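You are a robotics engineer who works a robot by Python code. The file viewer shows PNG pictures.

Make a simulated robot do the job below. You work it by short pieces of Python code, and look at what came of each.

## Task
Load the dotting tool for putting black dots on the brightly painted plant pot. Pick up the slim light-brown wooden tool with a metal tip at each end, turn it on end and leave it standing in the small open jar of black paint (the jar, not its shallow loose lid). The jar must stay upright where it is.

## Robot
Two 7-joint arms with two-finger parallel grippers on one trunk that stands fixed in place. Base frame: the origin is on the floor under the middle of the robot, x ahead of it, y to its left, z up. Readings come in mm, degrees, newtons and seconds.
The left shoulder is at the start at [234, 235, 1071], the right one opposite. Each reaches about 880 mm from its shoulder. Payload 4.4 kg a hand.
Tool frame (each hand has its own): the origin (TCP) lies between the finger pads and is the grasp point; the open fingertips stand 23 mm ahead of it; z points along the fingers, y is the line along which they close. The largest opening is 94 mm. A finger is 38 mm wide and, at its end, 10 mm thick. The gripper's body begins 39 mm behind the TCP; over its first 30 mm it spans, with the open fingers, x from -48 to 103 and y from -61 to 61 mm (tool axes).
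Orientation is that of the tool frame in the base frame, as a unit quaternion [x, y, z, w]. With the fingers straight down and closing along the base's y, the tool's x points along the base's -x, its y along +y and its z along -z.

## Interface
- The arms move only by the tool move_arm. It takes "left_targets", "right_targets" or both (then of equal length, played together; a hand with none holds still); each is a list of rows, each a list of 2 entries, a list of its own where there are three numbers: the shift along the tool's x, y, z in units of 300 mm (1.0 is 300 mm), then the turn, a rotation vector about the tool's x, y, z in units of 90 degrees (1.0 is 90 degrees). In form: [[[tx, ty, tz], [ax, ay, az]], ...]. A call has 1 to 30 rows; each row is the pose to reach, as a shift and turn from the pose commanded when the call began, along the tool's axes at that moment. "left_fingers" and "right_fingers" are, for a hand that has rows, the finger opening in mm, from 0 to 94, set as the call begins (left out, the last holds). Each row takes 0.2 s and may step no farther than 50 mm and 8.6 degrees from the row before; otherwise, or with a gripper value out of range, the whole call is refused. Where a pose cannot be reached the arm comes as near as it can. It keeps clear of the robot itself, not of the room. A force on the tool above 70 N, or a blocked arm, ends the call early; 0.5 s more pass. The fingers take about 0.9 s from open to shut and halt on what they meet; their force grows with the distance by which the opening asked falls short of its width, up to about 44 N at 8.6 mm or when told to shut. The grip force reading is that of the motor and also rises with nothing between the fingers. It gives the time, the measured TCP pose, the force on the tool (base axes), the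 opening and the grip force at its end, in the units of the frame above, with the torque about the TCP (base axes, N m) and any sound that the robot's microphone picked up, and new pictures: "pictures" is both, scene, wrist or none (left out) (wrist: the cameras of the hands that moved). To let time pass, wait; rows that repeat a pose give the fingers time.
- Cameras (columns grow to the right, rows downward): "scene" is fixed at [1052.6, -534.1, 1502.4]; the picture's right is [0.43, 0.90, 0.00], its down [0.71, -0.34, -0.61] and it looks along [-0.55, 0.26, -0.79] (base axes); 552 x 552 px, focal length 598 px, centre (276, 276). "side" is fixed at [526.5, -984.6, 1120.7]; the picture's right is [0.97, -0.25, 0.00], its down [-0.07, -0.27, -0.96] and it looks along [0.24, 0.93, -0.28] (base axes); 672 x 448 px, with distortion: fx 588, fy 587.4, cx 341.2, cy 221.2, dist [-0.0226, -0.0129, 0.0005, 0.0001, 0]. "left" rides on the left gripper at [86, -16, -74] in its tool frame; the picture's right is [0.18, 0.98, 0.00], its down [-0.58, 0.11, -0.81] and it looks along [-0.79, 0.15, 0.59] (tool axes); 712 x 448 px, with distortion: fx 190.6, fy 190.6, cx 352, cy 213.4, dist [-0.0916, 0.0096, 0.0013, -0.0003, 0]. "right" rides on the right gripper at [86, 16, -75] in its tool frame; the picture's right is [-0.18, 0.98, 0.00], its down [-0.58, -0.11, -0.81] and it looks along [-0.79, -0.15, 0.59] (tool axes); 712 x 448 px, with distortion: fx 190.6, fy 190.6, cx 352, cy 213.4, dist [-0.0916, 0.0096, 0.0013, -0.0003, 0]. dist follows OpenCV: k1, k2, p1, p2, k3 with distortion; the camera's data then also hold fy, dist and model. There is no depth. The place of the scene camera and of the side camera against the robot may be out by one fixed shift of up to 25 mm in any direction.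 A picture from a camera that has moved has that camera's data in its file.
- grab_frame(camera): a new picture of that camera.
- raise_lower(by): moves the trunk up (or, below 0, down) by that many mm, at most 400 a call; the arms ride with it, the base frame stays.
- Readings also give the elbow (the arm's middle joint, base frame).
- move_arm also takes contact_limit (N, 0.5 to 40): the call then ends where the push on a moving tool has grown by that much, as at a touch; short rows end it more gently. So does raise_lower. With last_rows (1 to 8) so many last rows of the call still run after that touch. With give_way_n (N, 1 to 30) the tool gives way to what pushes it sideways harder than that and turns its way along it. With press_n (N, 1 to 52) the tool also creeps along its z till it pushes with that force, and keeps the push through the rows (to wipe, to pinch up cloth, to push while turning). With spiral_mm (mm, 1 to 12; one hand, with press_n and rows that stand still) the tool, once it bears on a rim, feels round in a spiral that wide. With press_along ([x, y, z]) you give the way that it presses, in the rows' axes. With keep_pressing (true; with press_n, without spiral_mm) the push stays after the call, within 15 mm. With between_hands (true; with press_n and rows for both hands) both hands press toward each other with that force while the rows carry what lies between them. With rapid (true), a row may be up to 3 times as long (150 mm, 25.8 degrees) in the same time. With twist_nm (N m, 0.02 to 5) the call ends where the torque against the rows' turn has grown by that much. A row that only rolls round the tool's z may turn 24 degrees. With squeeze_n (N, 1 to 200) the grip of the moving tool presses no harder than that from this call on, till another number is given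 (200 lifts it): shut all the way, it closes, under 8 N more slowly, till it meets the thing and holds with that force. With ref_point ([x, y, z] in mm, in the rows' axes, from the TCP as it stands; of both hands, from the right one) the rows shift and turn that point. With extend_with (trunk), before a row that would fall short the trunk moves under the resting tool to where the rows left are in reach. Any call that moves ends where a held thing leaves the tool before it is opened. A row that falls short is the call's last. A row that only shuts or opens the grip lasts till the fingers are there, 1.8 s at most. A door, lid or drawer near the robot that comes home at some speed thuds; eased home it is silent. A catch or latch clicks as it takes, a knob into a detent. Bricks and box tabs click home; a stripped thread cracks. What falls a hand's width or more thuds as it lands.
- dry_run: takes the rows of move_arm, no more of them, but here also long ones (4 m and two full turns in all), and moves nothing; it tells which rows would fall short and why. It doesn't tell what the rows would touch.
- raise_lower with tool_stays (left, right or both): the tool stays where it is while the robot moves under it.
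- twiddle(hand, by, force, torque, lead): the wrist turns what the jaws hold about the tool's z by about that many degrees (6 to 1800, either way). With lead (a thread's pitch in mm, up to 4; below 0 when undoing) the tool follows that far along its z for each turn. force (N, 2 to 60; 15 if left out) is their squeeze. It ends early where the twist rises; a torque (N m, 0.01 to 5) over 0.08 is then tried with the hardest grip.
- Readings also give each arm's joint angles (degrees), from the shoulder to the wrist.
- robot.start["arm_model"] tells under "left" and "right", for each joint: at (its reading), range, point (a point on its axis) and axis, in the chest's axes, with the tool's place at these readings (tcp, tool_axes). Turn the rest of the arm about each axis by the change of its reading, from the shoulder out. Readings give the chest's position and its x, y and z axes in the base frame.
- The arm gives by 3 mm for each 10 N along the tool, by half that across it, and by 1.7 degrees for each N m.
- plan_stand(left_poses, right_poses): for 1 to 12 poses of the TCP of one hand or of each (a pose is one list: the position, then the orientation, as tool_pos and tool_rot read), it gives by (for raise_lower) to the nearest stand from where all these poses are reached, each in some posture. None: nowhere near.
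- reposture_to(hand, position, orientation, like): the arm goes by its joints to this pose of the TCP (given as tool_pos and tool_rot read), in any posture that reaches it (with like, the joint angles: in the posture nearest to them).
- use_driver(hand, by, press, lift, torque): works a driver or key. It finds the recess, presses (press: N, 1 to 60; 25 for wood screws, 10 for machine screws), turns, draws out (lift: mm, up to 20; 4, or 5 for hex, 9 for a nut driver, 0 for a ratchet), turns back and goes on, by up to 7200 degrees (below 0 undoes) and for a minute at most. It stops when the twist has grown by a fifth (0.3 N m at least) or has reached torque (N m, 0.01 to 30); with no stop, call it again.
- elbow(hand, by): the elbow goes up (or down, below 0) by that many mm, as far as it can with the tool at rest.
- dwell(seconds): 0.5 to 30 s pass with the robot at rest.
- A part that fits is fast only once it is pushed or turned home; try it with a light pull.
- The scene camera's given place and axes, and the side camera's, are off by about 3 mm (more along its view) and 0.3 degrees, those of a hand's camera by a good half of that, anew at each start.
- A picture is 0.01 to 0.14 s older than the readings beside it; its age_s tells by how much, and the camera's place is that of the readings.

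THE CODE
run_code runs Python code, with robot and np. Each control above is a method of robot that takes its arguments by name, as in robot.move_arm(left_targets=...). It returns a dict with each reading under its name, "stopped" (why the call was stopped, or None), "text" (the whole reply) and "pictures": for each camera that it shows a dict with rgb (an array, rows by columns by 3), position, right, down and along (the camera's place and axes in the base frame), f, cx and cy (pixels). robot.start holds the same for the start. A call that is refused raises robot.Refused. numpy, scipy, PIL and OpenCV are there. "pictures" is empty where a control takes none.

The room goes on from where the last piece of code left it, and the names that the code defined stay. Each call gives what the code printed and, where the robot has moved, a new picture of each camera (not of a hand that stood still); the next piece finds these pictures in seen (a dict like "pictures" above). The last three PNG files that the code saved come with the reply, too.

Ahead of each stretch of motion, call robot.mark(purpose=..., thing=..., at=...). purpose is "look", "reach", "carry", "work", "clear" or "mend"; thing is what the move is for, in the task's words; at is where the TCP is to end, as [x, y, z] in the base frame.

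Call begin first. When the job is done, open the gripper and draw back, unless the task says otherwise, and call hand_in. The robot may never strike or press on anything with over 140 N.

Request:
begin()

```text
The code runs in /workdir/runs/start0.
t: 0.0
left_tool_pos: [528.9, -26.7, 1069.8]
left_tool_rot: [-0.001, 1.0, -0.001, 0.0]
left_contact_force: [-0.2, 1.0, -0.9]
left_wrist_torque: [-0.01, 0.02, 0.0]
left_finger_gap: 93.6
left_gripper_force: 0.0
left_joint angles: [124.7, 39.8, -50.8, 118.1, -75.0, 110.9, -70.8]
left_elbow: [605.9, 288.8, 1100.0]
right_tool_pos: [359.3, -444.7, 1036.3]
right_tool_rot: [0.0, 1.0, 0.0, 0.0]
right_contact_force: [-0.4, 0.1, 0.2]
right_wrist_torque: [0.0, 0.01, -0.02]
right_finger_gap: 93.8
right_gripper_force: 0.0
right_joint angles: [-20.5, 71.7, 90.4, 142.5, 114.9, -115.1, 36.9]
right_elbow: [95.4, -607.5, 1040.6]
trunk travel left (down, up): [-77.0, 312.0]
chest position: [184.4, 0.2, 1065.8]
chest axes: [[0.8047, -0.0002, -0.5937], [0.0002, 1.0, 0.0], [0.5937, -0.0001, 0.8047]]
at 0 s; pictures: scene, right, left, side
```

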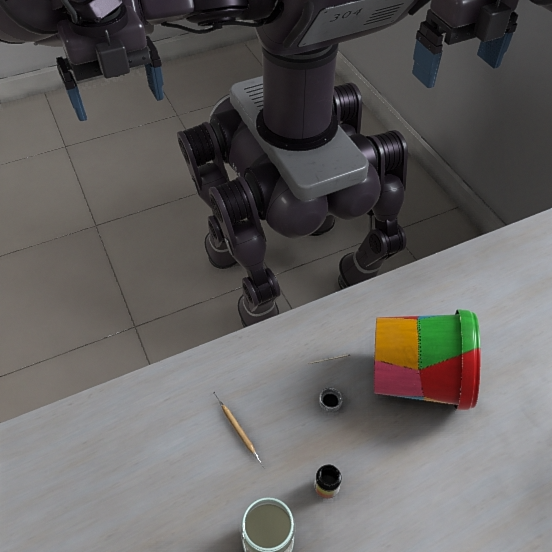

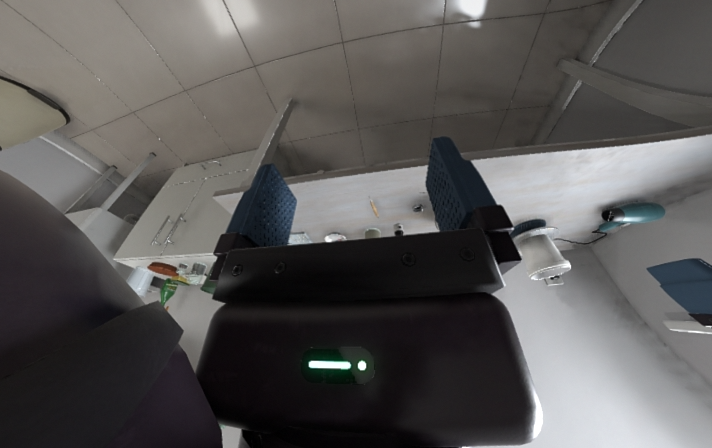

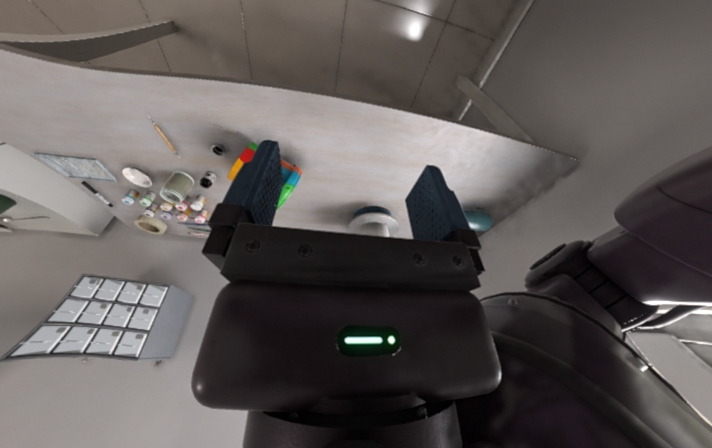

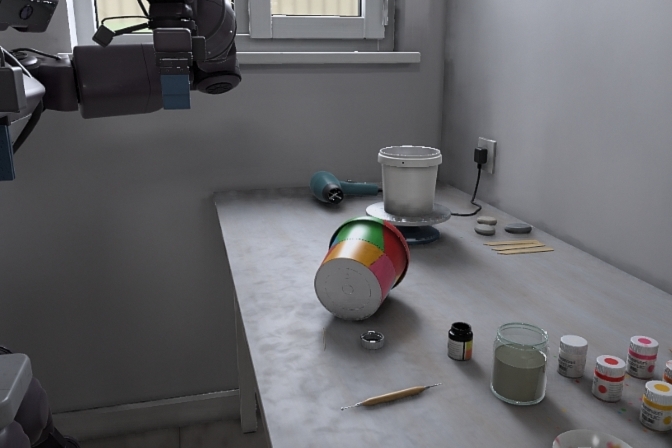

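```python
import numpy as np, cv2
from PIL import Image
S=robot.start
print(S.keys())
for k,p in S['pictures'].items():
    print(k,{a:(b if a!='rgb' else b.shape) for a,b in p.items()})
print(S['arm_model'])
def crop(img,x0,y0,x1,y1,s,name):
    im=Image.fromarray(img[y0:y1,x0:x1]).resize(((x1-x0)*s,(y1-y0)*s),Image.BICUBIC); im.save(name)
crop(S['pictures']['scene']['rgb'],190,340,390,540,5,'a.png')
crop(S['pictures']['side']['rgb'],310,300,510,430,6,'b.png')
```

```text
dict_keys(['stopped', 'text', 't', 'left_tool_pos', 'left_tool_rot', 'left_contact_force', 'left_wrist_torque', 'left_finger_gap', 'left_gripper_force', 'left_joint angles', 'left_elbow', 'right_tool_pos', 'right_tool_rot', 'right_contact_force', 'right_wrist_torque', 'right_finger_gap', 'right_gripper_force', 'right_joint angles', 'right_elbow', 'trunk travel left (down, up)', 'chest position', 'chest axes', 'pictures', 'arm_model'])
scene {'position': array([1052.6, -534.1, 1502.4]), 'right': array([0.4273, 0.9041, 0.    ]), 'down': array([ 0.7138, -0.3374, -0.6138]), 'along': array([-0.5549,  0.2623, -0.7895]), 'f': 598.5, 'cx': 276.0, 'cy': 276.0, 'age_s': 0.068, 'rgb': (552, 552, 3)}
right {'position': array([ 272.7, -427.5, 1109.8]), 'right': array([ 0.1837,  0.983 , -0.0012]), 'down': array([ 0.5834, -0.108 ,  0.805 ]), 'along': array([ 0.7912, -0.1486, -0.5934]), 'f': 190.6, 'cx': 352.0, 'cy': 213.4, 'fy': 190.6, 'dist': array([-0.0916,  0.0096,  0.0013, -0.0003,  0.    ]), 'model': 'radial', 'age_s': 0.094, 'rgb': (448, 712, 3)}
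left {'position': array([ 442.4,  -42.6, 1144.9]), 'right': array([-1.837e-01,  9.830e-01, -7.000e-04]), 'down': array([0.5829, 0.1096, 0.8052]), 'along': array([ 0.7915,  0.1475, -0.5931]), 'f': 190.6, 'cx': 352.0, 'cy': 213.4, 'fy': 190.6, 'dist': array([-0.0916,  0.0096,  0.0013, -0.0003,  0.    ]), 'model': 'radial', 'age_s': 0.085, 'rgb': (448, 712, 3)}
side {'position': array([ 526.5, -984.6, 1120.7]), 'right': array([ 0.9673, -0.2538,  0.    ]), 'down': array([-0.0704, -0.2683, -0.9608]), 'along': array([ 0.2438,  0.9293, -0.2774]), 'f': 588.0, 'cx': 341.2, 'cy': 221.2, 'fy': 587.4, 'dist': array([-0.0226, -0.0129,  0.0005,  0.0001,  0.    ]), 'model': 'radial', 'age_s': 0.074, 'rgb': (448, 672, 3)}
{'left': {'at': [124.69, 39.79, -50.78, 118.11, -75.04, 110.87, -70.8], 'range': [[-66.0, 170.0], [-23.0, 147.0], [-147.0, 147.0], [2.0, 144.0], [-164.0, 164.0], [-115.0, 115.0], [-172.0, 172.0]], 'point': [[20.0, 170.8, 0.0], [38.0, 234.6, 32.8], [123.2, 258.4, 101.9], [318.5, 285.9, 277.4], [287.2, 181.0, 312.8], [179.4, -26.3, 337.4], [212.0, -26.4, 293.1]], 'axis': [[0.0, -0.9553, -0.2955], [-0.5691, -0.243, 0.7855], [-0.7591, -0.2119, -0.6155], [0.6407, -0.4103, -0.6489], [0.4591, 0.8822, -0.1045], [0.7599, -0.3291, 0.5606], [-0.5936, 0.0005, 0.8048]], 'slides': [False, False, False, False, False, False, False], 'tcp': [275.5, -26.4, 207.0], 'tool_axes': [[-0.8048, 0.0003, -0.5936], [0.0005, 1.0, -0.0002], [0.5936, -0.0005, -0.8048]]}, 'right': {'at': [-20.55, 71.68, 90.37, 142.49, 114.87, -115.08, 36.91], 'range': [[-66.0, 170.0], [-23.0, 147.0], [-147.0, 147.0], [2.0, 144.0], [-164.0, 164.0], [-115.0, 115.0], [-172.0, 172.0]], 'point': [[20.0, -170.8, 0.0], [12.3, -244.4, 1.3], [-10.6, -349.8, -30.0], [-55.2, -606.1, -74.6], [-15.3, -572.3, 27.9], [62.7, -444.5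, 209.0], [95.3, -444.5, 164.7]], 'axis': [[0.0, -0.9553, 0.2955], [-0.9364, 0.1037, 0.3353], [-0.2039, -0.9384, -0.2791], [-0.9382, 0.1059, 0.3295], [0.332, 0.544, 0.7706], [0.4832, -0.7997, 0.3564], [0.593, -0.0005, -0.8052]], 'slides': [False, False, False, False, False, False, False], 'tcp': [158.8, -444.6, 78.6], 'tool_axes': [[-0.8052, 0.0002, -0.593], [0.0005, 1.0, -0.0003], [0.593, -0.0005, -0.8052]]}}
at 0 s; pictures: a.png, b.png
```

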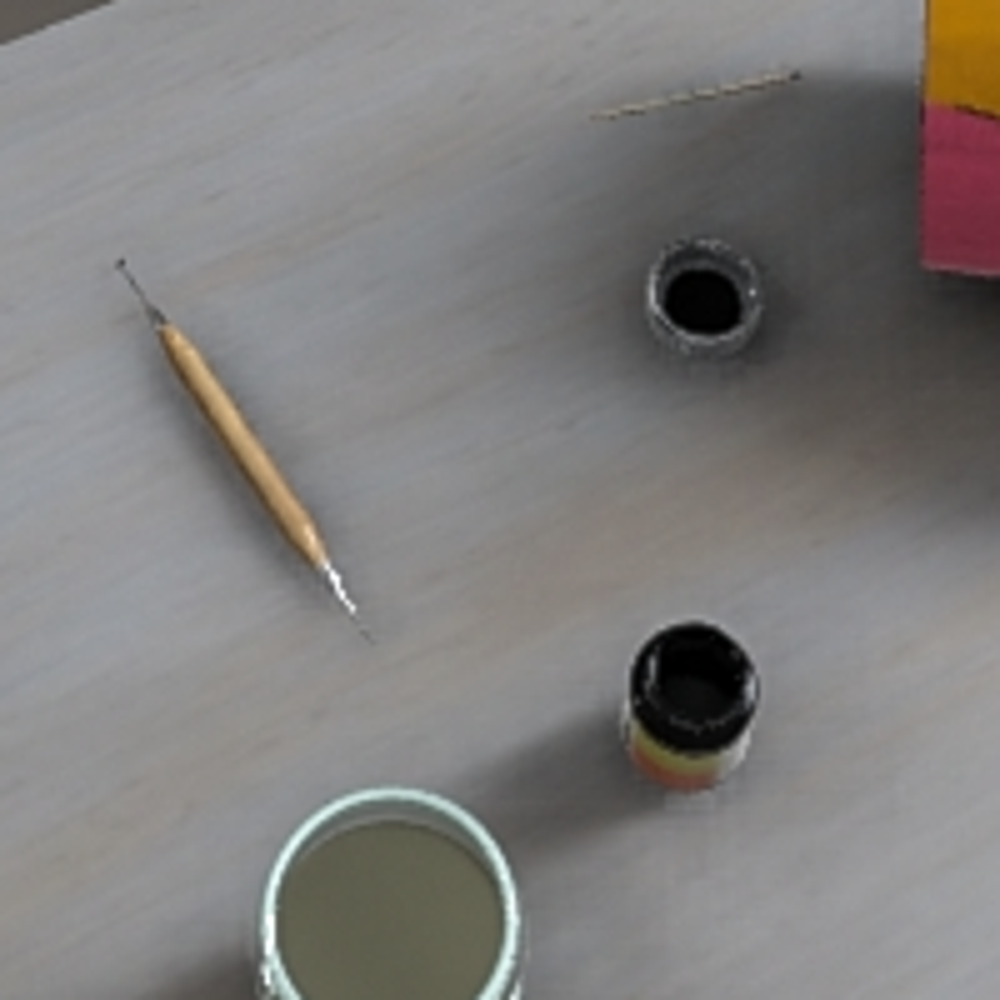

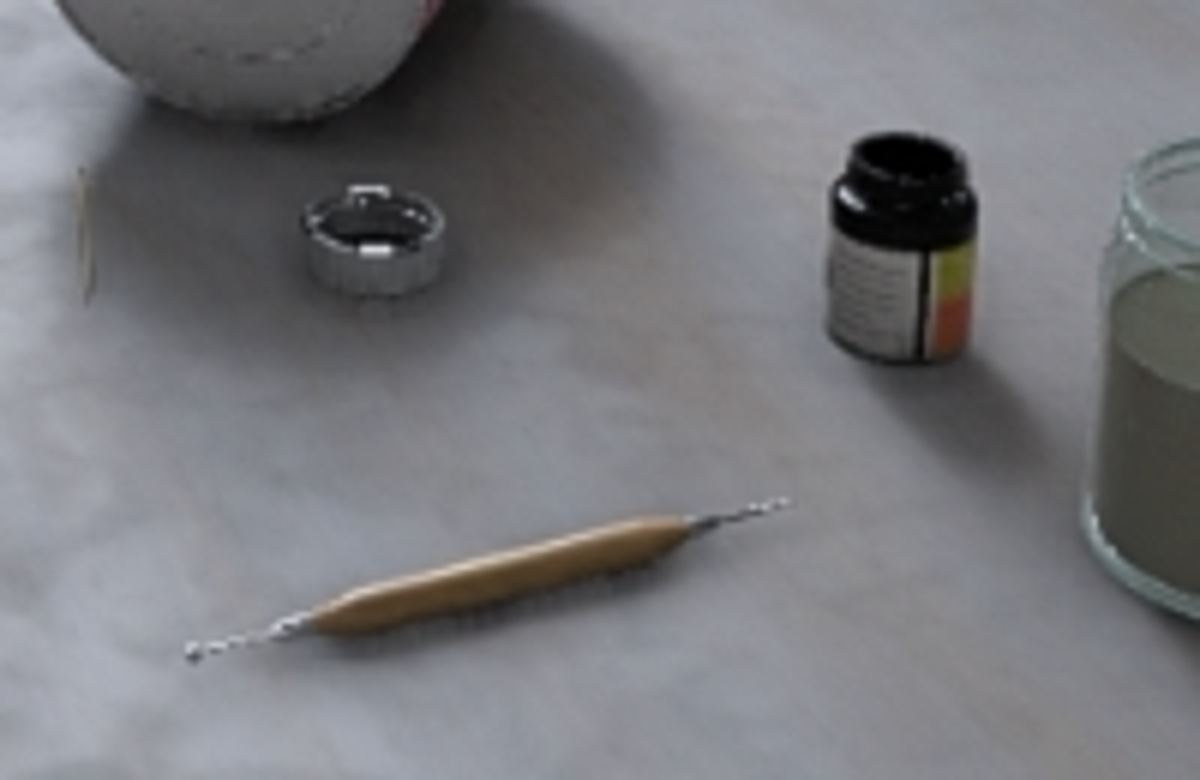

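```python
from scipy.spatial.transform import Rotation as R
def Kof(p): return np.array([[p['f'],0,p['cx']],[0,p.get('fy',p['f']),p['cy']],[0,0,1.]])
def ray(p,u,v):
    d=p.get('dist',np.zeros(5))
    n=cv2.undistortPointsIter(np.array([[[u,v]]],float),Kof(p),np.array(d,float),None,None,(3,100,1e-9))[0,0]
    r=np.array(p['right'])*n[0]+np.array(p['down'])*n[1]+np.array(p['along'])
    return np.array(p['position'],float),r/np.linalg.norm(r)
def proj(p,X):
    X=np.atleast_2d(X).astype(float)-p['position']
    c=np.stack([X@p['right'],X@p['down'],X@p['along']],1)
    uv,_=cv2.projectPoints(c,np.zeros(3),np.zeros(3),Kof(p),np.array(p.get('dist',np.zeros(5)),float))
    return uv[:,0]
def tri(rays):
    A=np.zeros((3,3));b=np.zeros(3)
    for o,d in rays:
        M=np.eye(3)-np.outer(d,d);A+=M;b+=M@o
    X=np.linalg.solve(A,b)
    return X,[round(float(np.linalg.norm(np.cross(X-o,d))),1) for o,d in rays]
def onz(p,u,v,z):
    o,d=ray(p,u,v); return o+d*(z-o[2])/d[2]
P=S['pictures']; sc=P['scene']; sd=P['side']
def A(x,y): return (190+x/5-.5,340+y/5-.5)
def B(x,y): return (310+x/6-.5,300+y/6-.5)
pts={'tipA':(A(121,263),B(192,652)),'tipB':(A(371,640),B(785,502)),'woodA':(A(165,327),B(312,622)),'woodB':(A(322,565),B(692,525)),'jartop':(A(697,675),B(908,156)),'lidtop':(A(705,292),B(374,220)),'pickA':(A(594,118),B(88,302)),'pickB':(A(798,76),B(83,168))}
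for k,(a,b) in pts.items():
    print(k,*tri([ray(sc,*a),ray(sd,*b)]))
crop(P['left']['rgb'],120,100,270,220,7,'a.png')
crop(P['right']['rgb'],340,180,450,250,9,'b.png')
```

```text
tipA [ 668.76673765 -448.09440613  748.3567513 ] [1.4, 1.4]
tipB [ 794.05907322 -428.80971048  747.68963791] [2.2, 2.2]
woodA [ 692.23246122 -444.4940572   748.56006084] [1.1, 1.1]
woodB [ 771.94692761 -432.8879099   749.09415063] [1.2, 1.2]
jartop [ 848.12542821 -366.24785353  785.20030964] [2.3, 2.3]
lidtop [ 747.9326386  -307.40060503  754.40653183] [1.7, 1.7]
pickA [ 681.95673499 -307.20861201  743.38477423] [1.0, 1.0]
pickB [ 695.17360843 -247.30839517  744.9682552 ] [1.6, 1.6]
at 0 s; pictures: a.png, b.png
```

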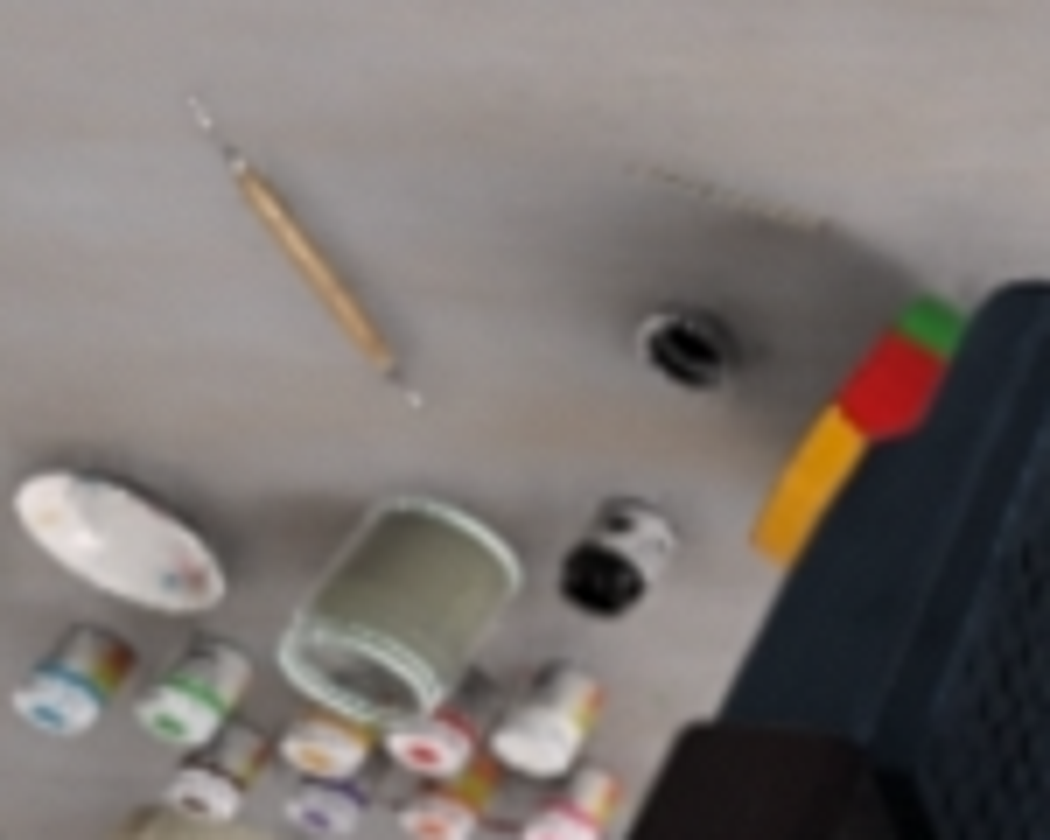

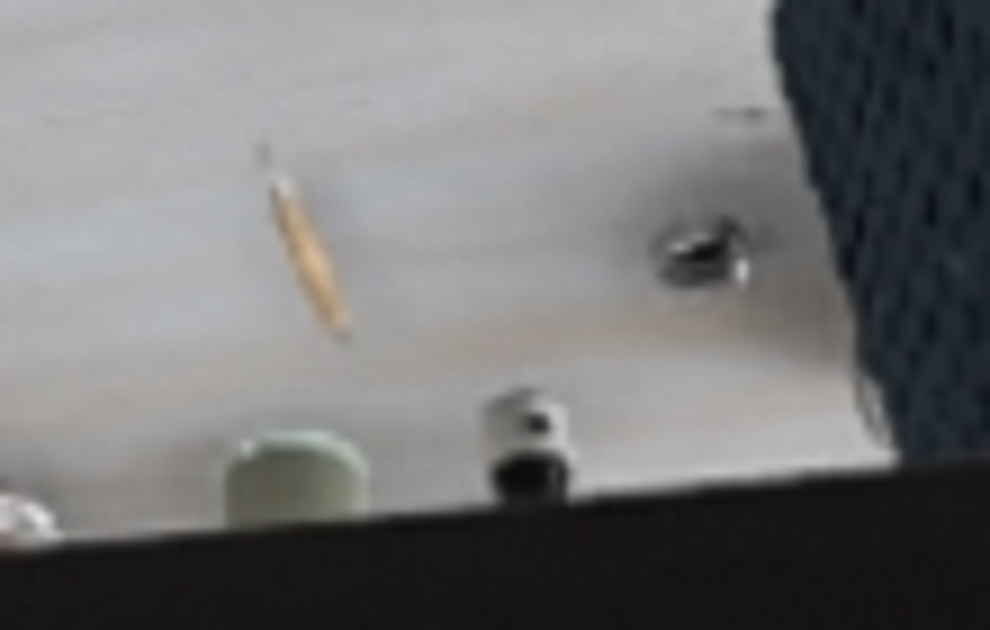

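```python
def Lc(x,y): return (120+x/7-.5,100+y/7-.5)
def Rc(x,y): return (340+x/9-.5,180+y/9-.5)
h={'woodA':(Lc(243,170),Rc(283,192)),'woodB':(Lc(388,368),Rc(343,338)),'lid':(Lc(688,350),Rc(700,258)),'tipA':(Lc(192,100),Rc(262,150))}
for k,(a,b) in h.items():
    print(k,*tri([ray(P['left'],*a),ray(P['right'],*b)]))
for k,(a,b) in pts.items():
    X=tri([ray(sc,*a),ray(sd,*b)])[0]
    print(k,(proj(P['left'],X)[0]-[119.5,99.5])*7,(proj(P['right'],X)[0]-[339.5,179.5])*9)
# fingers in the fixed cameras
def fing(pos,rot,gap):
    Rm=R.from_quat(rot).as_matrix(); out=[]
    for s in(-1,1):
        for x in(-19,19):
            for y in (gap/2,gap/2+10):
                out.append(np.array(pos)+Rm@np.array([x,s*y,23]))
    return np.array(out)
def over(p,X,box,s,name,col=(255,0,0)):
    x0,y0,x1,y1=box
    im=np.array(Image.fromarray(p['rgb'][y0:y1,x0:x1]).resize(((x1-x0)*s,(y1-y0)*s),Image.BICUBIC))
    for u,v in proj(p,X):
        cv2.circle(im,(int((u+.5-x0)*s),int((v+.5-y0)*s)),2,col,-1)
    Image.fromarray(im).save(name)
FL=fing(S['left_tool_pos'],S['left_tool_rot'],93.6);FR=fing(S['right_tool_pos'],S['right_tool_rot'],93.8)
over(sc,FL,(390,0,540,110),7,'a.png');over(sc,FR,(40,30,190,140),7,'b.png');over(sd,FL,(130,40,230,130),8,'c.png')
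```

```text
woodA [ 703.96783984 -452.77482767  751.92336471] [3.1, 3.1]
woodB [ 781.92177938 -439.23558534  755.62935704] [1.5, 1.5]
lid [ 756.39353164 -316.3041575   757.46680315] [2.7, 2.7]
tipA [ 680.23611752 -456.763133    752.62977893] [2.3, 2.3]
tipA [209.6509497   54.05307164] [283.16503372 119.23978972]
tipB [443.30022772 380.04258152] [371.38230358 340.07318798]
woodA [258.34575205 124.72373609] [302.13857273 167.24093099]
woodB [403.18058186 332.35320033] [356.30675453 309.28430265]
jartop [614.01636784 569.71525645] [555.90129147 486.02020357]
lidtop [712.45633576 320.02903346] [725.16419721 240.44943681]
pickA [663.93024301 124.70318142] [738.63342256  81.93546321]
pickB [859.18522972 186.3321997 ] [928.37060163  92.43743132]
at 0 s; pictures: a.png, b.png, c.png
```

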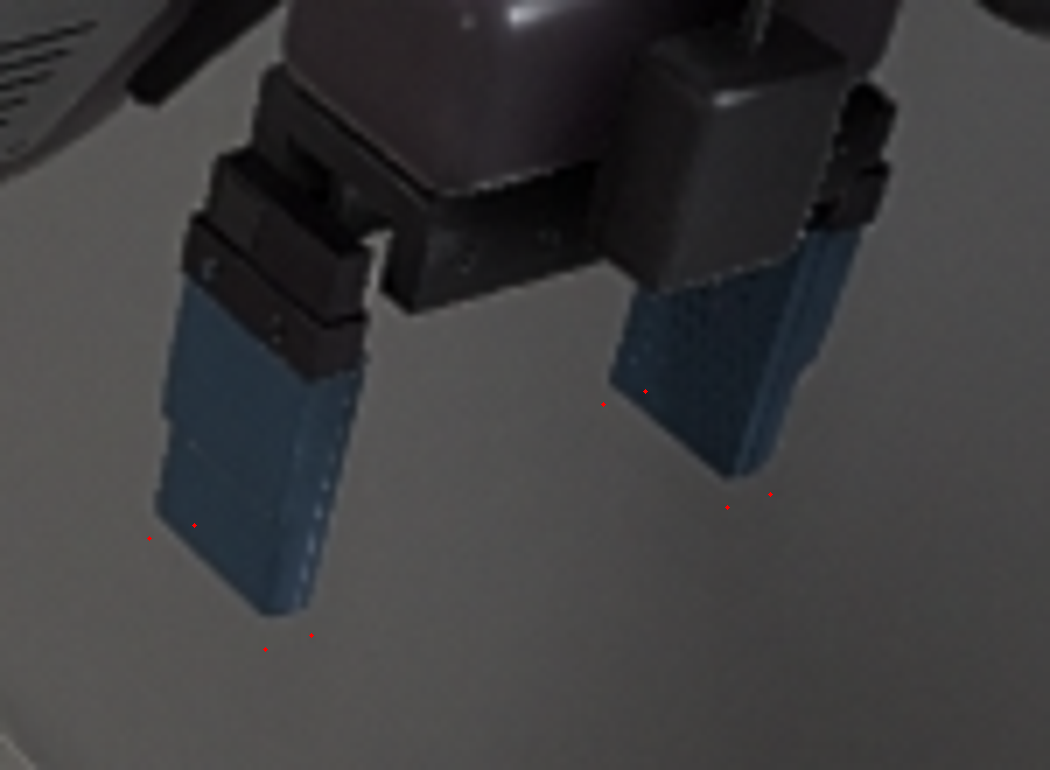

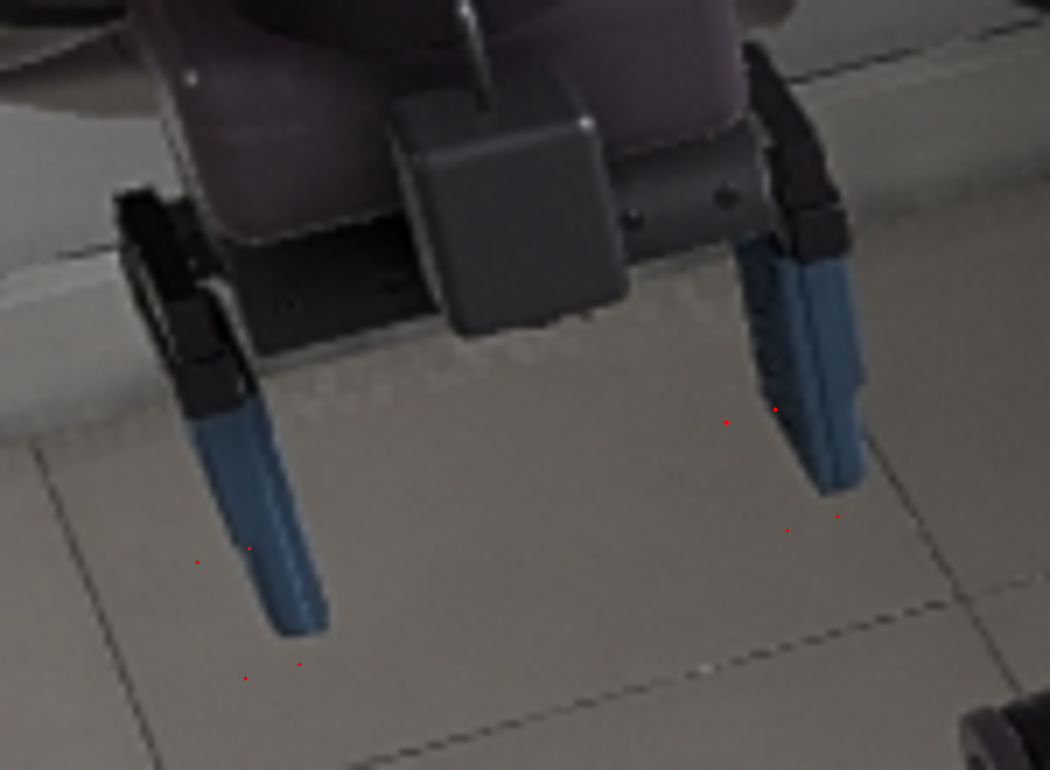

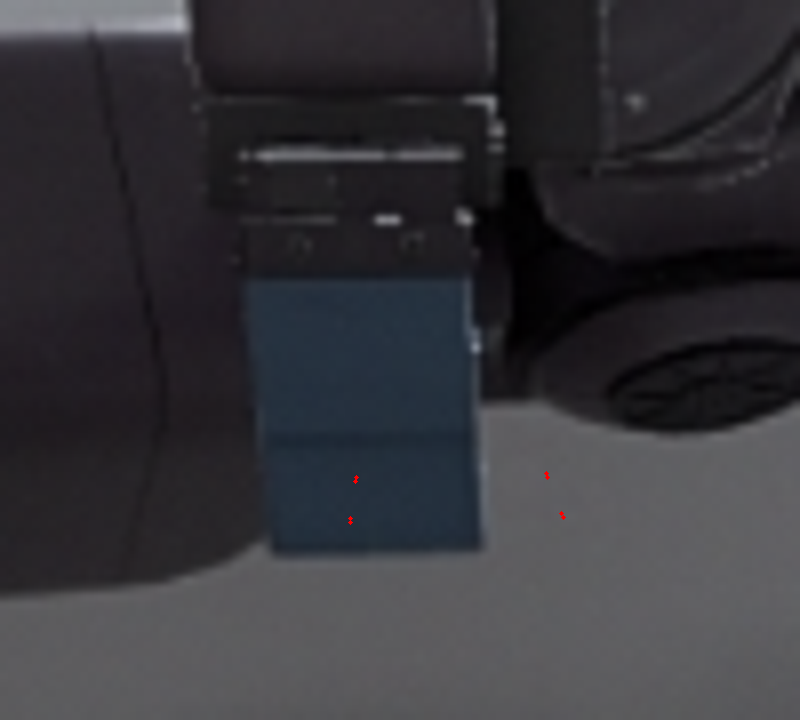

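```python
from scipy.optimize import least_squares
def sh(p,s):
    q=dict(p);q['position']=np.array(p['position'])+s;return q
def res(s):
    r=[]
    a,b=sh(sc,s),sh(sd,s)
    # finger corners
    r+=list(proj(b,FL[1])[0]-(130+483/8-.5,40+548/8-.5))+list(proj(b,FL[3])[0]-(130+272/8-.5,40+553/8-.5))
    r+=list(proj(a,FL[[0,1]]).mean(0)-(390+287/7-.5,613/7-.5))+list(proj(a,FL[[4,5]]).mean(0)-(390+750/7-.5,474/7-.5))
    r+=list(proj(a,FR[[0,1]]).mean(0)-(40+304/7-.5,30+634/7-.5))+list(proj(a,FR[[4,5]]).mean(0)-(40+842/7-.5,30+490/7-.5))
    for k in('woodA','woodB'):
        X=tri([ray(a,*pts[k][0]),ray(b,*pts[k][1])])[0]
        r+=list(proj(P['left'],X)[0]-h[k][0])+list(proj(P['right'],X)[0]-h[k][1])
    return np.array(r)
o=least_squares(res,[12,-8,5]);SH=o.x;print(SH,o.fun.round(1))
sc2,sd2=sh(sc,SH),sh(sd,SH)
W={k:tri([ray(sc2,*a),ray(sd2,*b)])[0] for k,(a,b) in pts.items()}
for k in W:print(k,W[k].round(1))
print('glass top',tri([ray(sc2,268,524),ray(sd2,521,334)]))
def Rxz(x,z):
    x=np.array(x,float);z=np.array(z,float);z/=np.linalg.norm(z);x-=z*(x@z);x/=np.linalg.norm(x)
    return R.from_matrix(np.stack([x,np.cross(z,x),z],1))
def rows(p0,R0,poses):
    return [[list(map(float,R0.inv().apply(np.array(p)-p0)/300)),list(map(float,(R0.inv()*r).as_rotvec(degrees=True)/90))] for p,r in poses]
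p0=np.array(S['right_tool_pos']);R0=R.from_quat(S['right_tool_rot'])
u=W['tipB']-W['tipA'];u[2]=0;u/=np.linalg.norm(u);C=(W['woodA']+W['woodB'])/2
J=W['jartop']
t=np.radians(15)
Rend=Rxz([0,0,1],[np.cos(t),0,-np.sin(t)])
pe=J+[-10,0,45]
Rz=lambda a:R.from_euler('z',a,degrees=True)
g1=C+u*15+[0,0,20];R1=Rxz(u,[0,0,-1])
for sg in(-1,1):
    ps=[((p0+g1)/2+[0,0,60],Rz(sg*90)*R0),(g1+[0,0,80],R1),(g1,R1),(g1+[0,0,80],R1),(pe+[0,0,60],Rend),(pe,Rend)]
    print(sg,robot.dry_run(right_targets=rows(p0,R0,ps))['text'])
g2=C-u*15+[0,0,20];R2=Rxz(-u,[0,0,-1])
rv=(Rend*R2.inv()).as_rotvec();n=np.linalg.norm(rv)
for v in(rv,rv/n*(n-2*np.pi)):
    ps=[(g2+[0,0,80],R2),(g2,R2),(g2+[0,0,80],R2),((g2+pe)/2+[0,0,120],R.from_rotvec(v/2)*R2),(pe+[0,0,60],Rend),(pe,Rend)]
    print(np.degrees(v),robot.dry_run(right_targets=rows(p0,R0,ps))['text'])
```

```text
[13.45009586 -9.44626599  4.59460109] [ 0.8 -1.   0.6 -0.9 -0.3 -0.3 -1.7 -0.1  1.1  0.4 -0.1  0.3  0.2 -0.3
 -0.5  1.8  0.2 -0.  -1.   0.7]
tipA [ 682.2 -457.5  753. ]
tipB [ 807.5 -438.3  752.3]
woodA [ 705.7 -453.9  753.2]
woodB [ 785.4 -442.3  753.7]
jartop [ 861.6 -375.7  789.8]
lidtop [ 761.4 -316.8  759. ]
pickA [ 695.4 -316.7  748. ]
pickB [ 708.6 -256.8  749.6]
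glass top (array([ 889.32852371, -468.90497548,  819.85728525]), [3.0, 3.0])
-1 right hand would fall short: row 2, 3, 4, 5 (row 2: joint 2, 7 at its end (1 is at the shoulder); short by 8.0 mm and 3.0 degrees; another posture of the arm reaches the last pose; with extend_with the robot looks for a place from which the rows are in reach)
1 right hand would fall short: row 2, 3, 4, 5 (row 2: joint 2, 7 at its end (1 is at the shoulder); short by 3.0 mm and 3.0 degrees; another posture of the arm reaches the last pose; with extend_with the robot looks for a place from which the rows are in reach)
[-105.23849493   -8.05162046  137.14947679] every row is in reach
[ 113.67830443    8.69733611 -148.14845067] every row is in reach
at 0 s; pictures: scene, side
```

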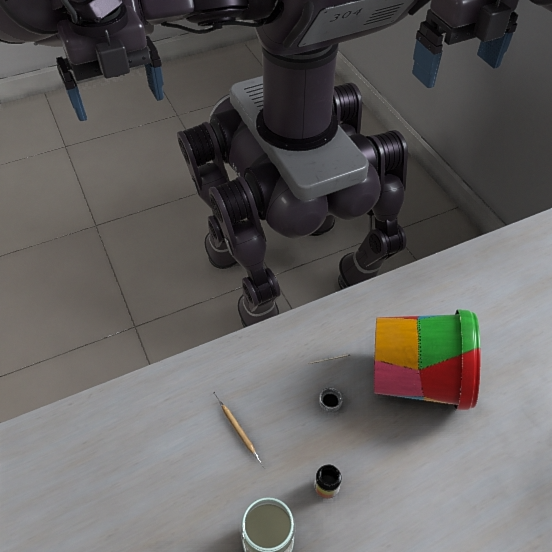

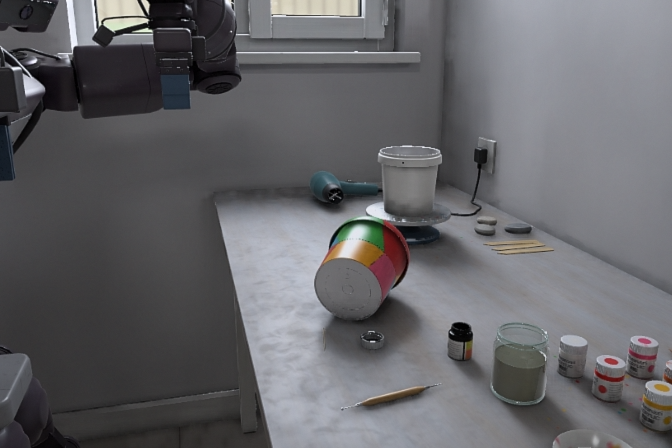

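```python
cmd=[p0.copy(),R0]
def go(poses,**kw):
    r=robot.move_arm(right_targets=rows(cmd[0],cmd[1],poses),**kw)
    if r['stopped']: cmd[0],cmd[1]=np.array(r['right_tool_pos']),R.from_quat(r['right_tool_rot'])
    else: cmd[0],cmd[1]=np.array(poses[-1][0],float),poses[-1][1]
    print(r['text']);return r
def bez(Ps,s):
    Ps=[np.array(p,float) for p in Ps]
    while len(Ps)>1:Ps=[a*(1-s)+b*s for a,b in zip(Ps,Ps[1:])]
    return Ps[0]
def ease(s): return s*s*(3-2*s)
def path(ctrl,Rb,n):
    Ra=cmd[1];rv=(Rb*Ra.inv()).as_rotvec()
    return [(bez([cmd[0]]+ctrl,ease(i/n)),R.from_rotvec(rv*ease(i/n))*Ra) for i in range(1,n+1)]
def steps(ps):
    q=[tuple(cmd)]+ps
    return max(np.linalg.norm(b[0]-a[0]) for a,b in zip(q,q[1:])),max(np.degrees((b[1]*a[1].inv()).magnitude()) for a,b in zip(q,q[1:]))
pre=np.array([g2[0],g2[1],825.])
ps=path([[600,-448,1020],pre+[0,0,100],pre],R2,15)
print(steps(ps),robot.dry_run(right_targets=rows(*cmd,ps))['text'])
if steps(ps)[0]>49.5: ps=path([[600,-448,1020],pre+[0,0,100],pre],R2,17)
robot.mark(purpose='reach',thing='slim wooden dotting tool',at=[float(x) for x in pre])
r1=go(ps,right_fingers=40,pictures='both')
```

```text
(np.float64(50.33312393592774), np.float64(0.8737197958977448)) every row is in reach
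t: 3.8
left_tool_pos: [529.0, -26.8, 1069.9]
left_tool_rot: [-0.001, 1.0, -0.001, 0.0]
left_contact_force: [0.1, -1.1, 0.2]
left_wrist_torque: [0.03, 0.0, -0.02]
left_finger_gap: 93.6
left_gripper_force: 0.0
left_joint angles: [124.7, 39.8, -50.8, 118.1, -75.1, 110.9, -70.8]
left_elbow: [605.9, 288.8, 1100.0]
right_tool_pos: [730.7, -450.8, 825.5]
right_tool_rot: [-0.074, 0.997, -0.002, 0.0]
right_contact_force: [0.3, 0.0, 0.8]
right_wrist_torque: [-0.01, 0.01, -0.02]
right_finger_gap: 39.7
right_gripper_force: 0.0
right_joint angles: [-46.3, 132.8, 56.7, 82.6, 111.9, -59.9, 10.3]
right_elbow: [433.2, -519.4, 1150.5]
right joints allow a turn about the tool's z of: [170.0, -180.0]
trunk travel left (down, up): [-77.0, 312.0]
chest position: [184.3, 0.2, 1065.9]
chest axes: [[0.8049, 0.0, -0.5934], [0.0, 1.0, 0.0], [0.5934, 0.0, 0.8049]]
at 4 s; pictures: scene, right, side
```

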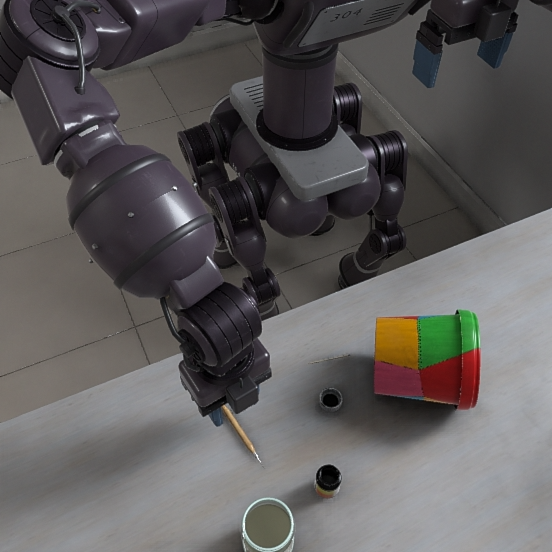

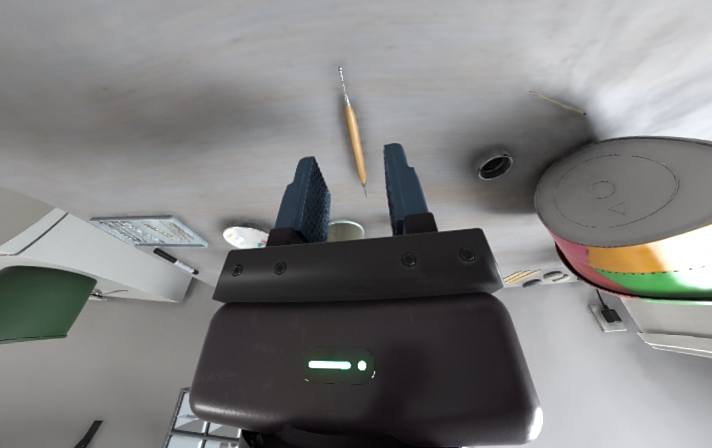

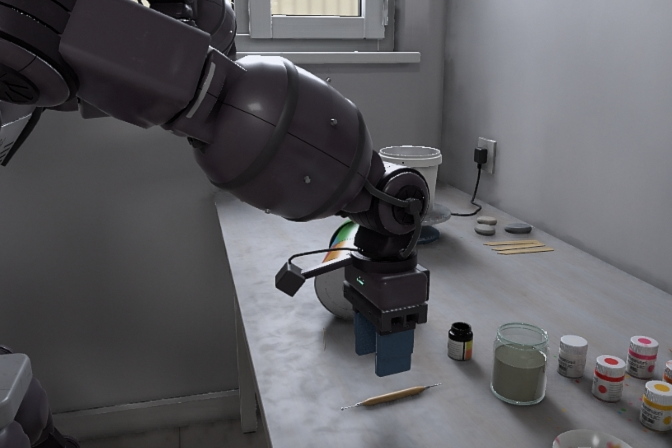

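```python
Q=r1['pictures']
T=np.array([W[k] for k in('tipA','woodA','woodB','tipB','pickA','pickB','lidtop')])
F=fing(r1['right_tool_pos'],r1['right_tool_rot'],39.7)
over(Q['right'],np.vstack([T,F]),(280,55,430,205),7,'a.png')
over(sh(Q['side'],SH),np.vstack([T,F]),(330,320,480,420),8,'b.png')
over(Q['right'],np.vstack([T,F]),(460,70,610,200),7,'c.png')
```

```text
Traceback (most recent call last):
  File "code6", line 6, in <module>
    over(sh(Q['side'],SH),np.vstack([T,F]),(330,320,480,420),8,'b.png')
            ~^^^^^^^^
KeyError: 'side'
at 4 s; pictures: a.png
```

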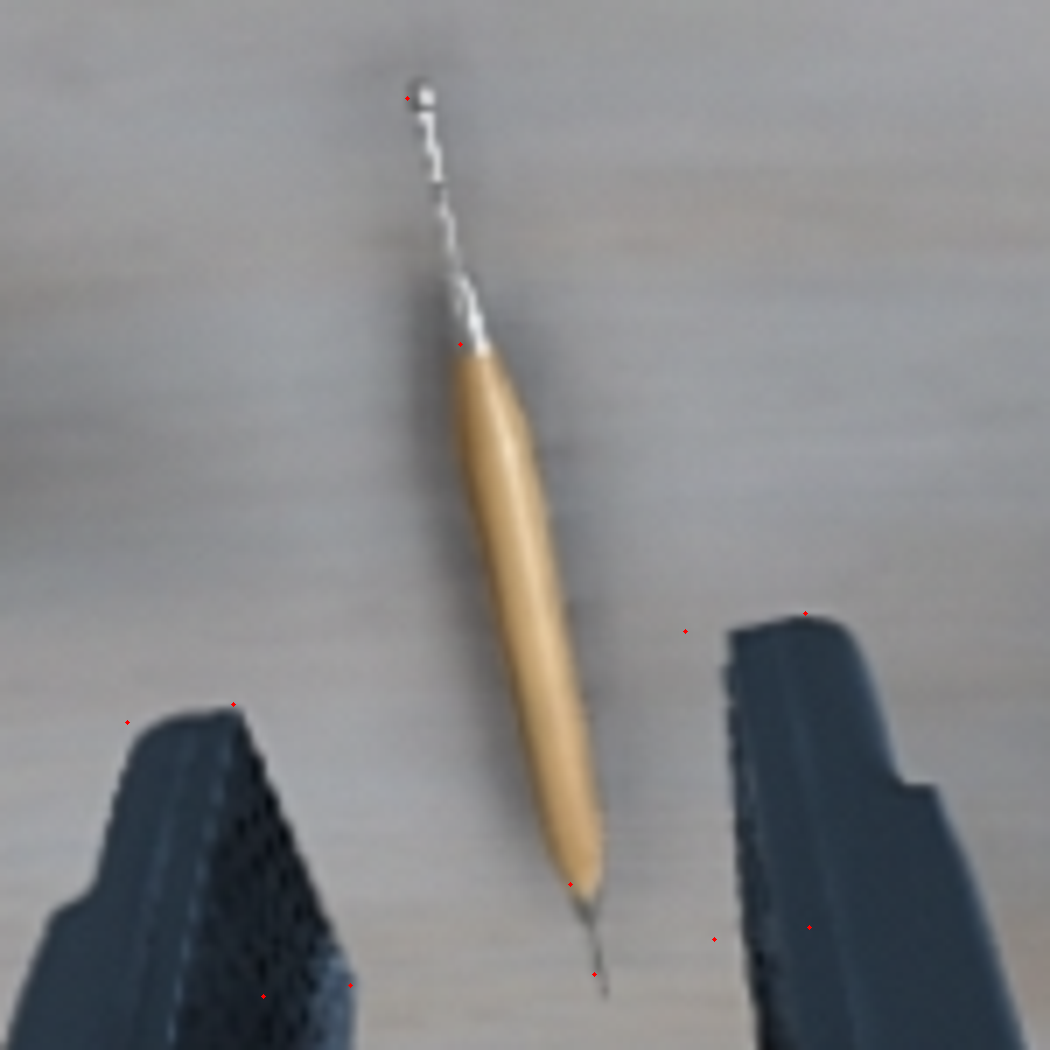

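```python
Q=dict(seen)
F=fing(r1['right_tool_pos'],r1['right_tool_rot'],42.8)
over(sh(Q['side'],SH),np.vstack([T,F]),(330,320,480,420),8,'b.png')
over(sh(Q['scene'],SH),np.vstack([T,F]),(180,370,290,480),9,'a.png')
over(Q['right'],np.vstack([T,F]),(460,70,610,200),7,'c.png')
```

```text
at 4 s; pictures: b.png, a.png, c.png
```

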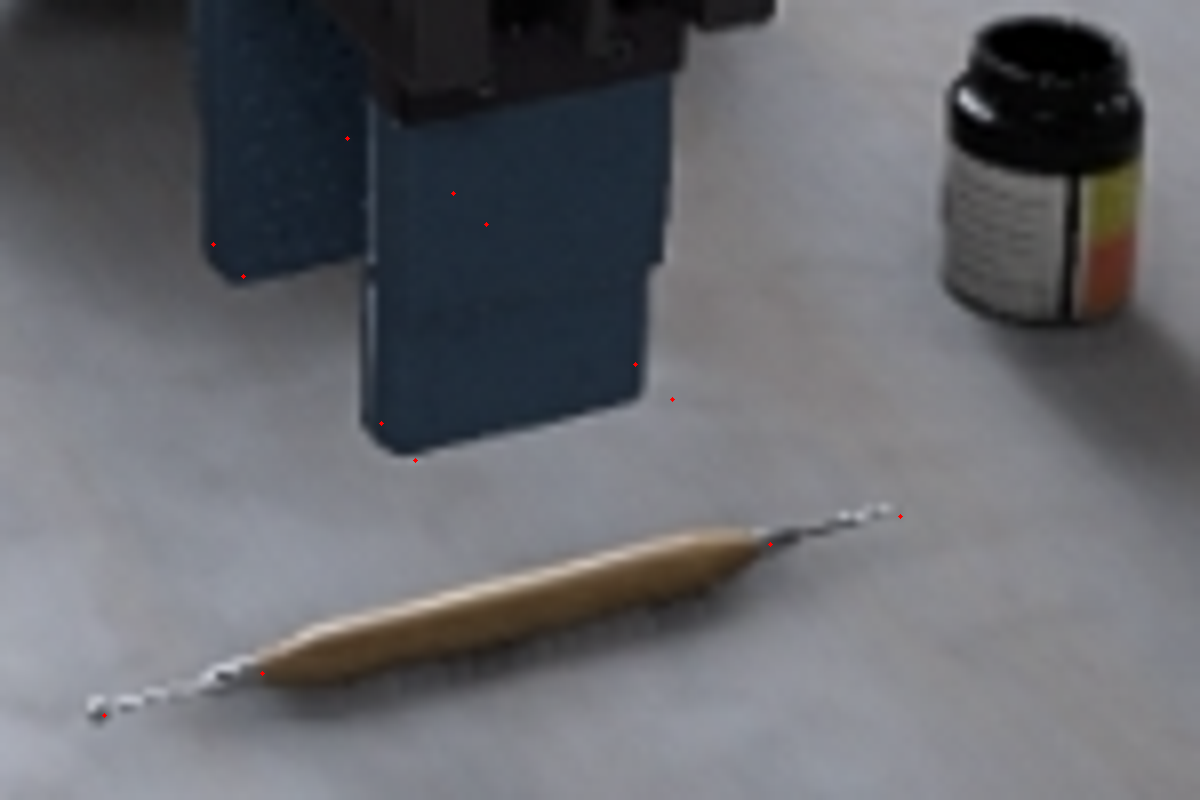

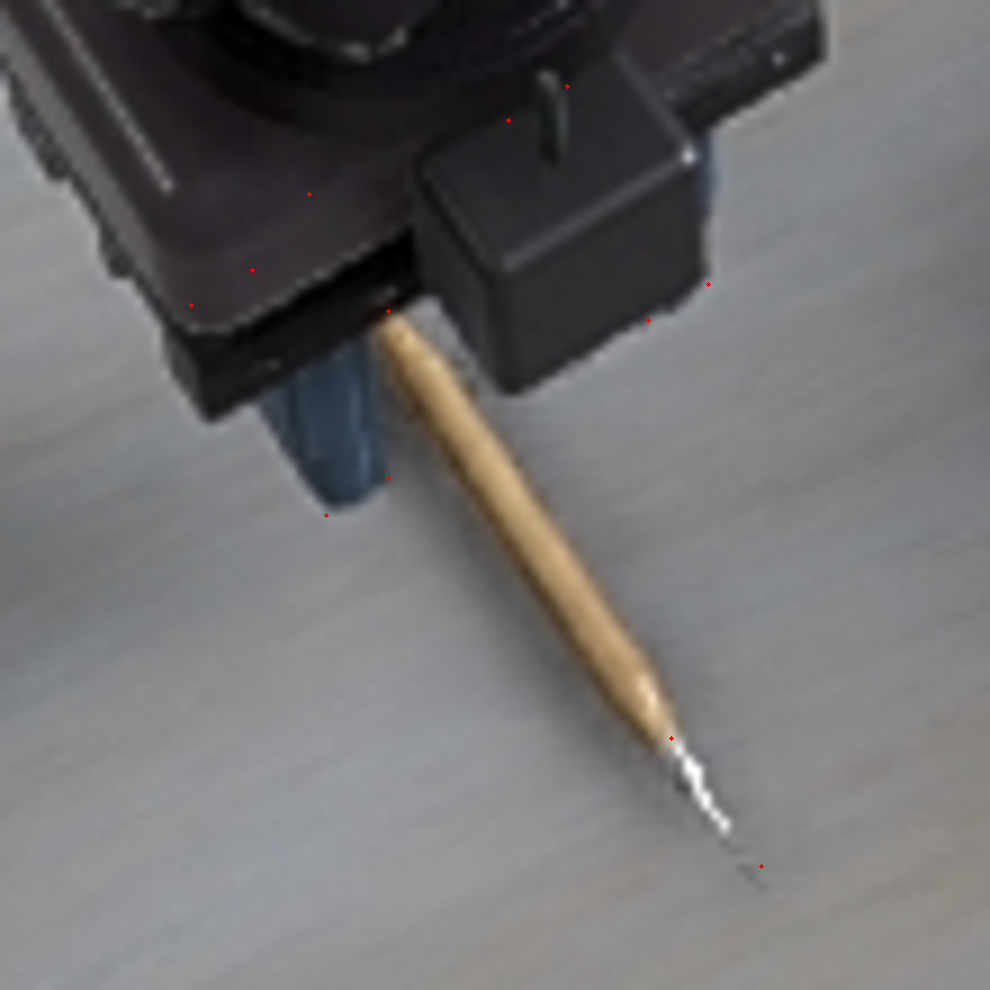

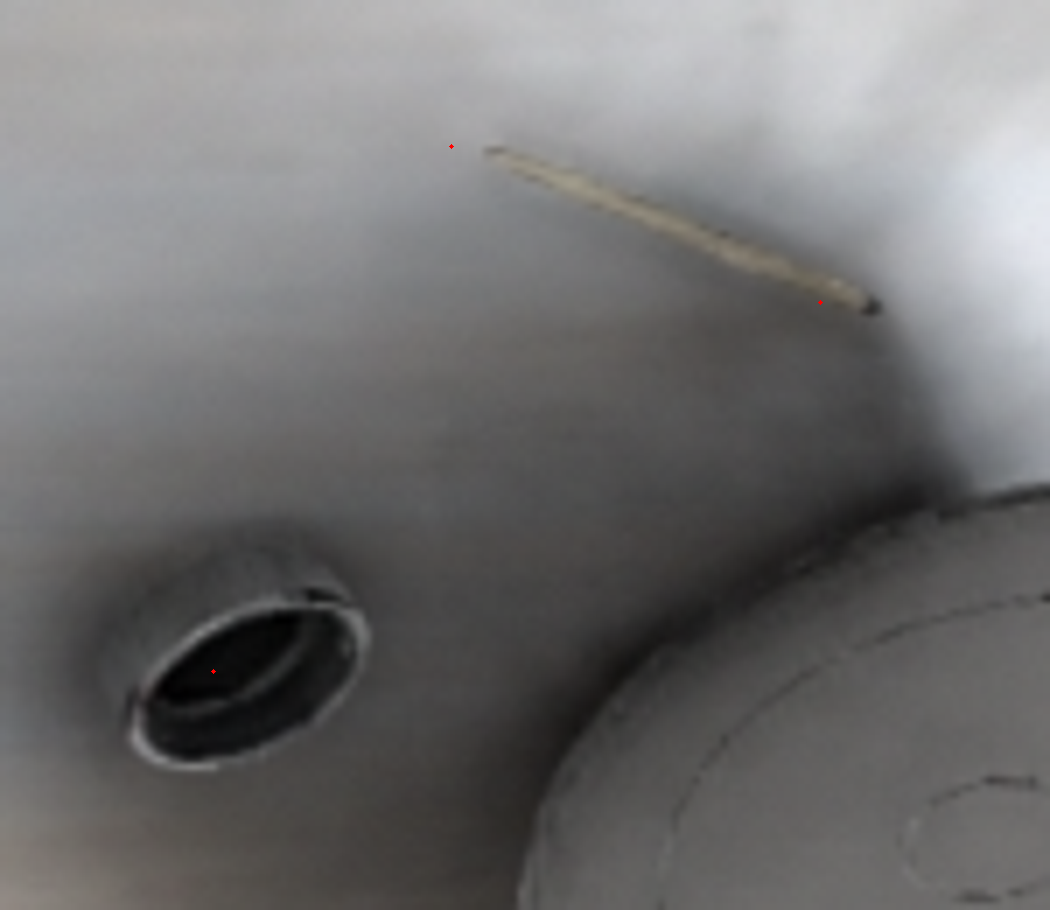

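```python
def cr(x0,y0,s): return lambda x,y:(x0+x/s-.5,y0+y/s-.5)
def adj(p,c,hand):
    M=np.stack([p['right'],p['down'],p['along']],1)
    M2=M@R.from_rotvec(c[3:],degrees=True).as_matrix()
    q=dict(p);q['right'],q['down'],q['along']=M2.T
    q['position']=np.array(p['position'])+(M@c[:3] if hand else c[:3]);return q
obs=[] # cam name, picture, point name or xyz, uv, sigma
for k,(a,b) in pts.items():
    obs+=[('scene',sc,k,a,.5),('side',sd,k,b,.5)]
for k in('woodA','woodB','tipA'):
    obs+=[('left',P['left'],k,h[k][0],.6),('right',P['right'],k,h[k][1],.6)]
obs+=[('left',P['left'],'tipB',Lc(414,401),.5),('left',P['left'],'pickB',Lc(829,228),.6)]
c1=cr(280,55,7);c2=cr(460,70,7);c3=cr(330,320,8);c4=cr(180,370,9)
for k,uv in dict(tipA=c1(422,95),woodA=c1(476,355),woodB=c1(584,897),tipB=c1(606,992),pickA=c2(488,151),pickB=c2(873,307),lidtop=c2(250,685)).items(): obs.append(('right',Q['right'],k,uv,.6))
obs+=[('right',Q['right'],F[2],c1(240,706),.8),('right',Q['right'],F[6],c1(727,630),.8),('right',Q['right'],F[0],c1(358,985),1.2)]
obs+=[('side',Q['side'],F[6],c3(236,286),.6),('side',Q['side'],F[2],c3(363,428),.6),('side',Q['side'],F[3],c3(397,460),.8),('side',Q['side'],F[1],c3(646,400),1.2),('scene',Q['scene'],F[0],c4(388,482),.6)]
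names=list(pts);cams=['scene','side','left','right']
def ba(x):
    s=x[:3];cs={c:x[3+6*i:9+6*i].copy() for i,c in enumerate(cams)}
    r=list(s/15)
    for c in cams:
        hand=c in('left','right')
        r+=list(cs[c][:3]/(1.5 if hand else 2.5))+list(cs[c][3:]/(.15 if hand else .25))
        if not hand: cs[c][:3]+=s
    X={k:x[27+3*i:30+3*i] for i,k in enumerate(names)}
    for c,p,k,uv,sg in obs:
        r+=list((proj(adj(p,cs[c],c in('left','right')),X[k] if isinstance(k,str) else k)[0]-uv)/sg)
    zs=np.array([X[k][2] for k in('tipA','tipB','woodA','woodB')]+[X[k][2]+3.5 for k in('pickA','pickB')])
    r+=list((zs-zs.mean())/.4)
    ba.cs,ba.X=cs,X
    return np.array(r)
o=least_squares(ba,np.concatenate([SH,np.zeros(24)]+[W[k] for k in names]));ba(o.x)
print(o.x[:3],np.sqrt((o.fun**2).mean()),np.abs(o.fun).max())
sig=np.sqrt(np.diag(np.linalg.inv(o.jac.T@o.jac)))
for c in cams:print(c,ba.cs[c].round(2))
for i,k in enumerate(names):print(k,ba.X[k].round(1),sig[27+3*i:30+3*i].round(1))
CS={c:v.copy() for c,v in ba.cs.items()};X={k:v.copy() for k,v in ba.X.items()}
```

```text
[ 13.12002719 -14.31635324   9.01837313] 0.8073107313953859 3.364044184830334
scene [ 13.21 -12.49   8.91   0.05   0.15  -0.32]
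side [ 1.340e+01 -1.654e+01  9.380e+00  1.000e-02  1.000e-02  8.000e-02]
left [ 1.11  0.94 -0.46 -0.07  0.07 -0.1 ]
right [-1.89 -1.25  1.49 -0.36 -0.09  0.04]
tipA [ 682.5 -458.   754.3] [0.4 0.4 0.6]
tipB [ 808.3 -439.2  754.5] [0.6 0.5 0.6]
woodA [ 706.7 -454.3  754.5] [0.4 0.4 0.6]
woodB [ 786.7 -442.4  754.8] [0.6 0.5 0.6]
jartop [ 862.9 -376.1  792.1] [0.8 0.9 1. ]
lidtop [ 762.  -316.3  761.3] [0.6 0.9 0.9]
pickA [ 695.7 -317.6  750.8] [0.5 0.9 0.7]
pickB [ 708.7 -255.8  751.3] [0.6 1.  0.6]
at 4 s; pictures: none, as the robot has not moved
```

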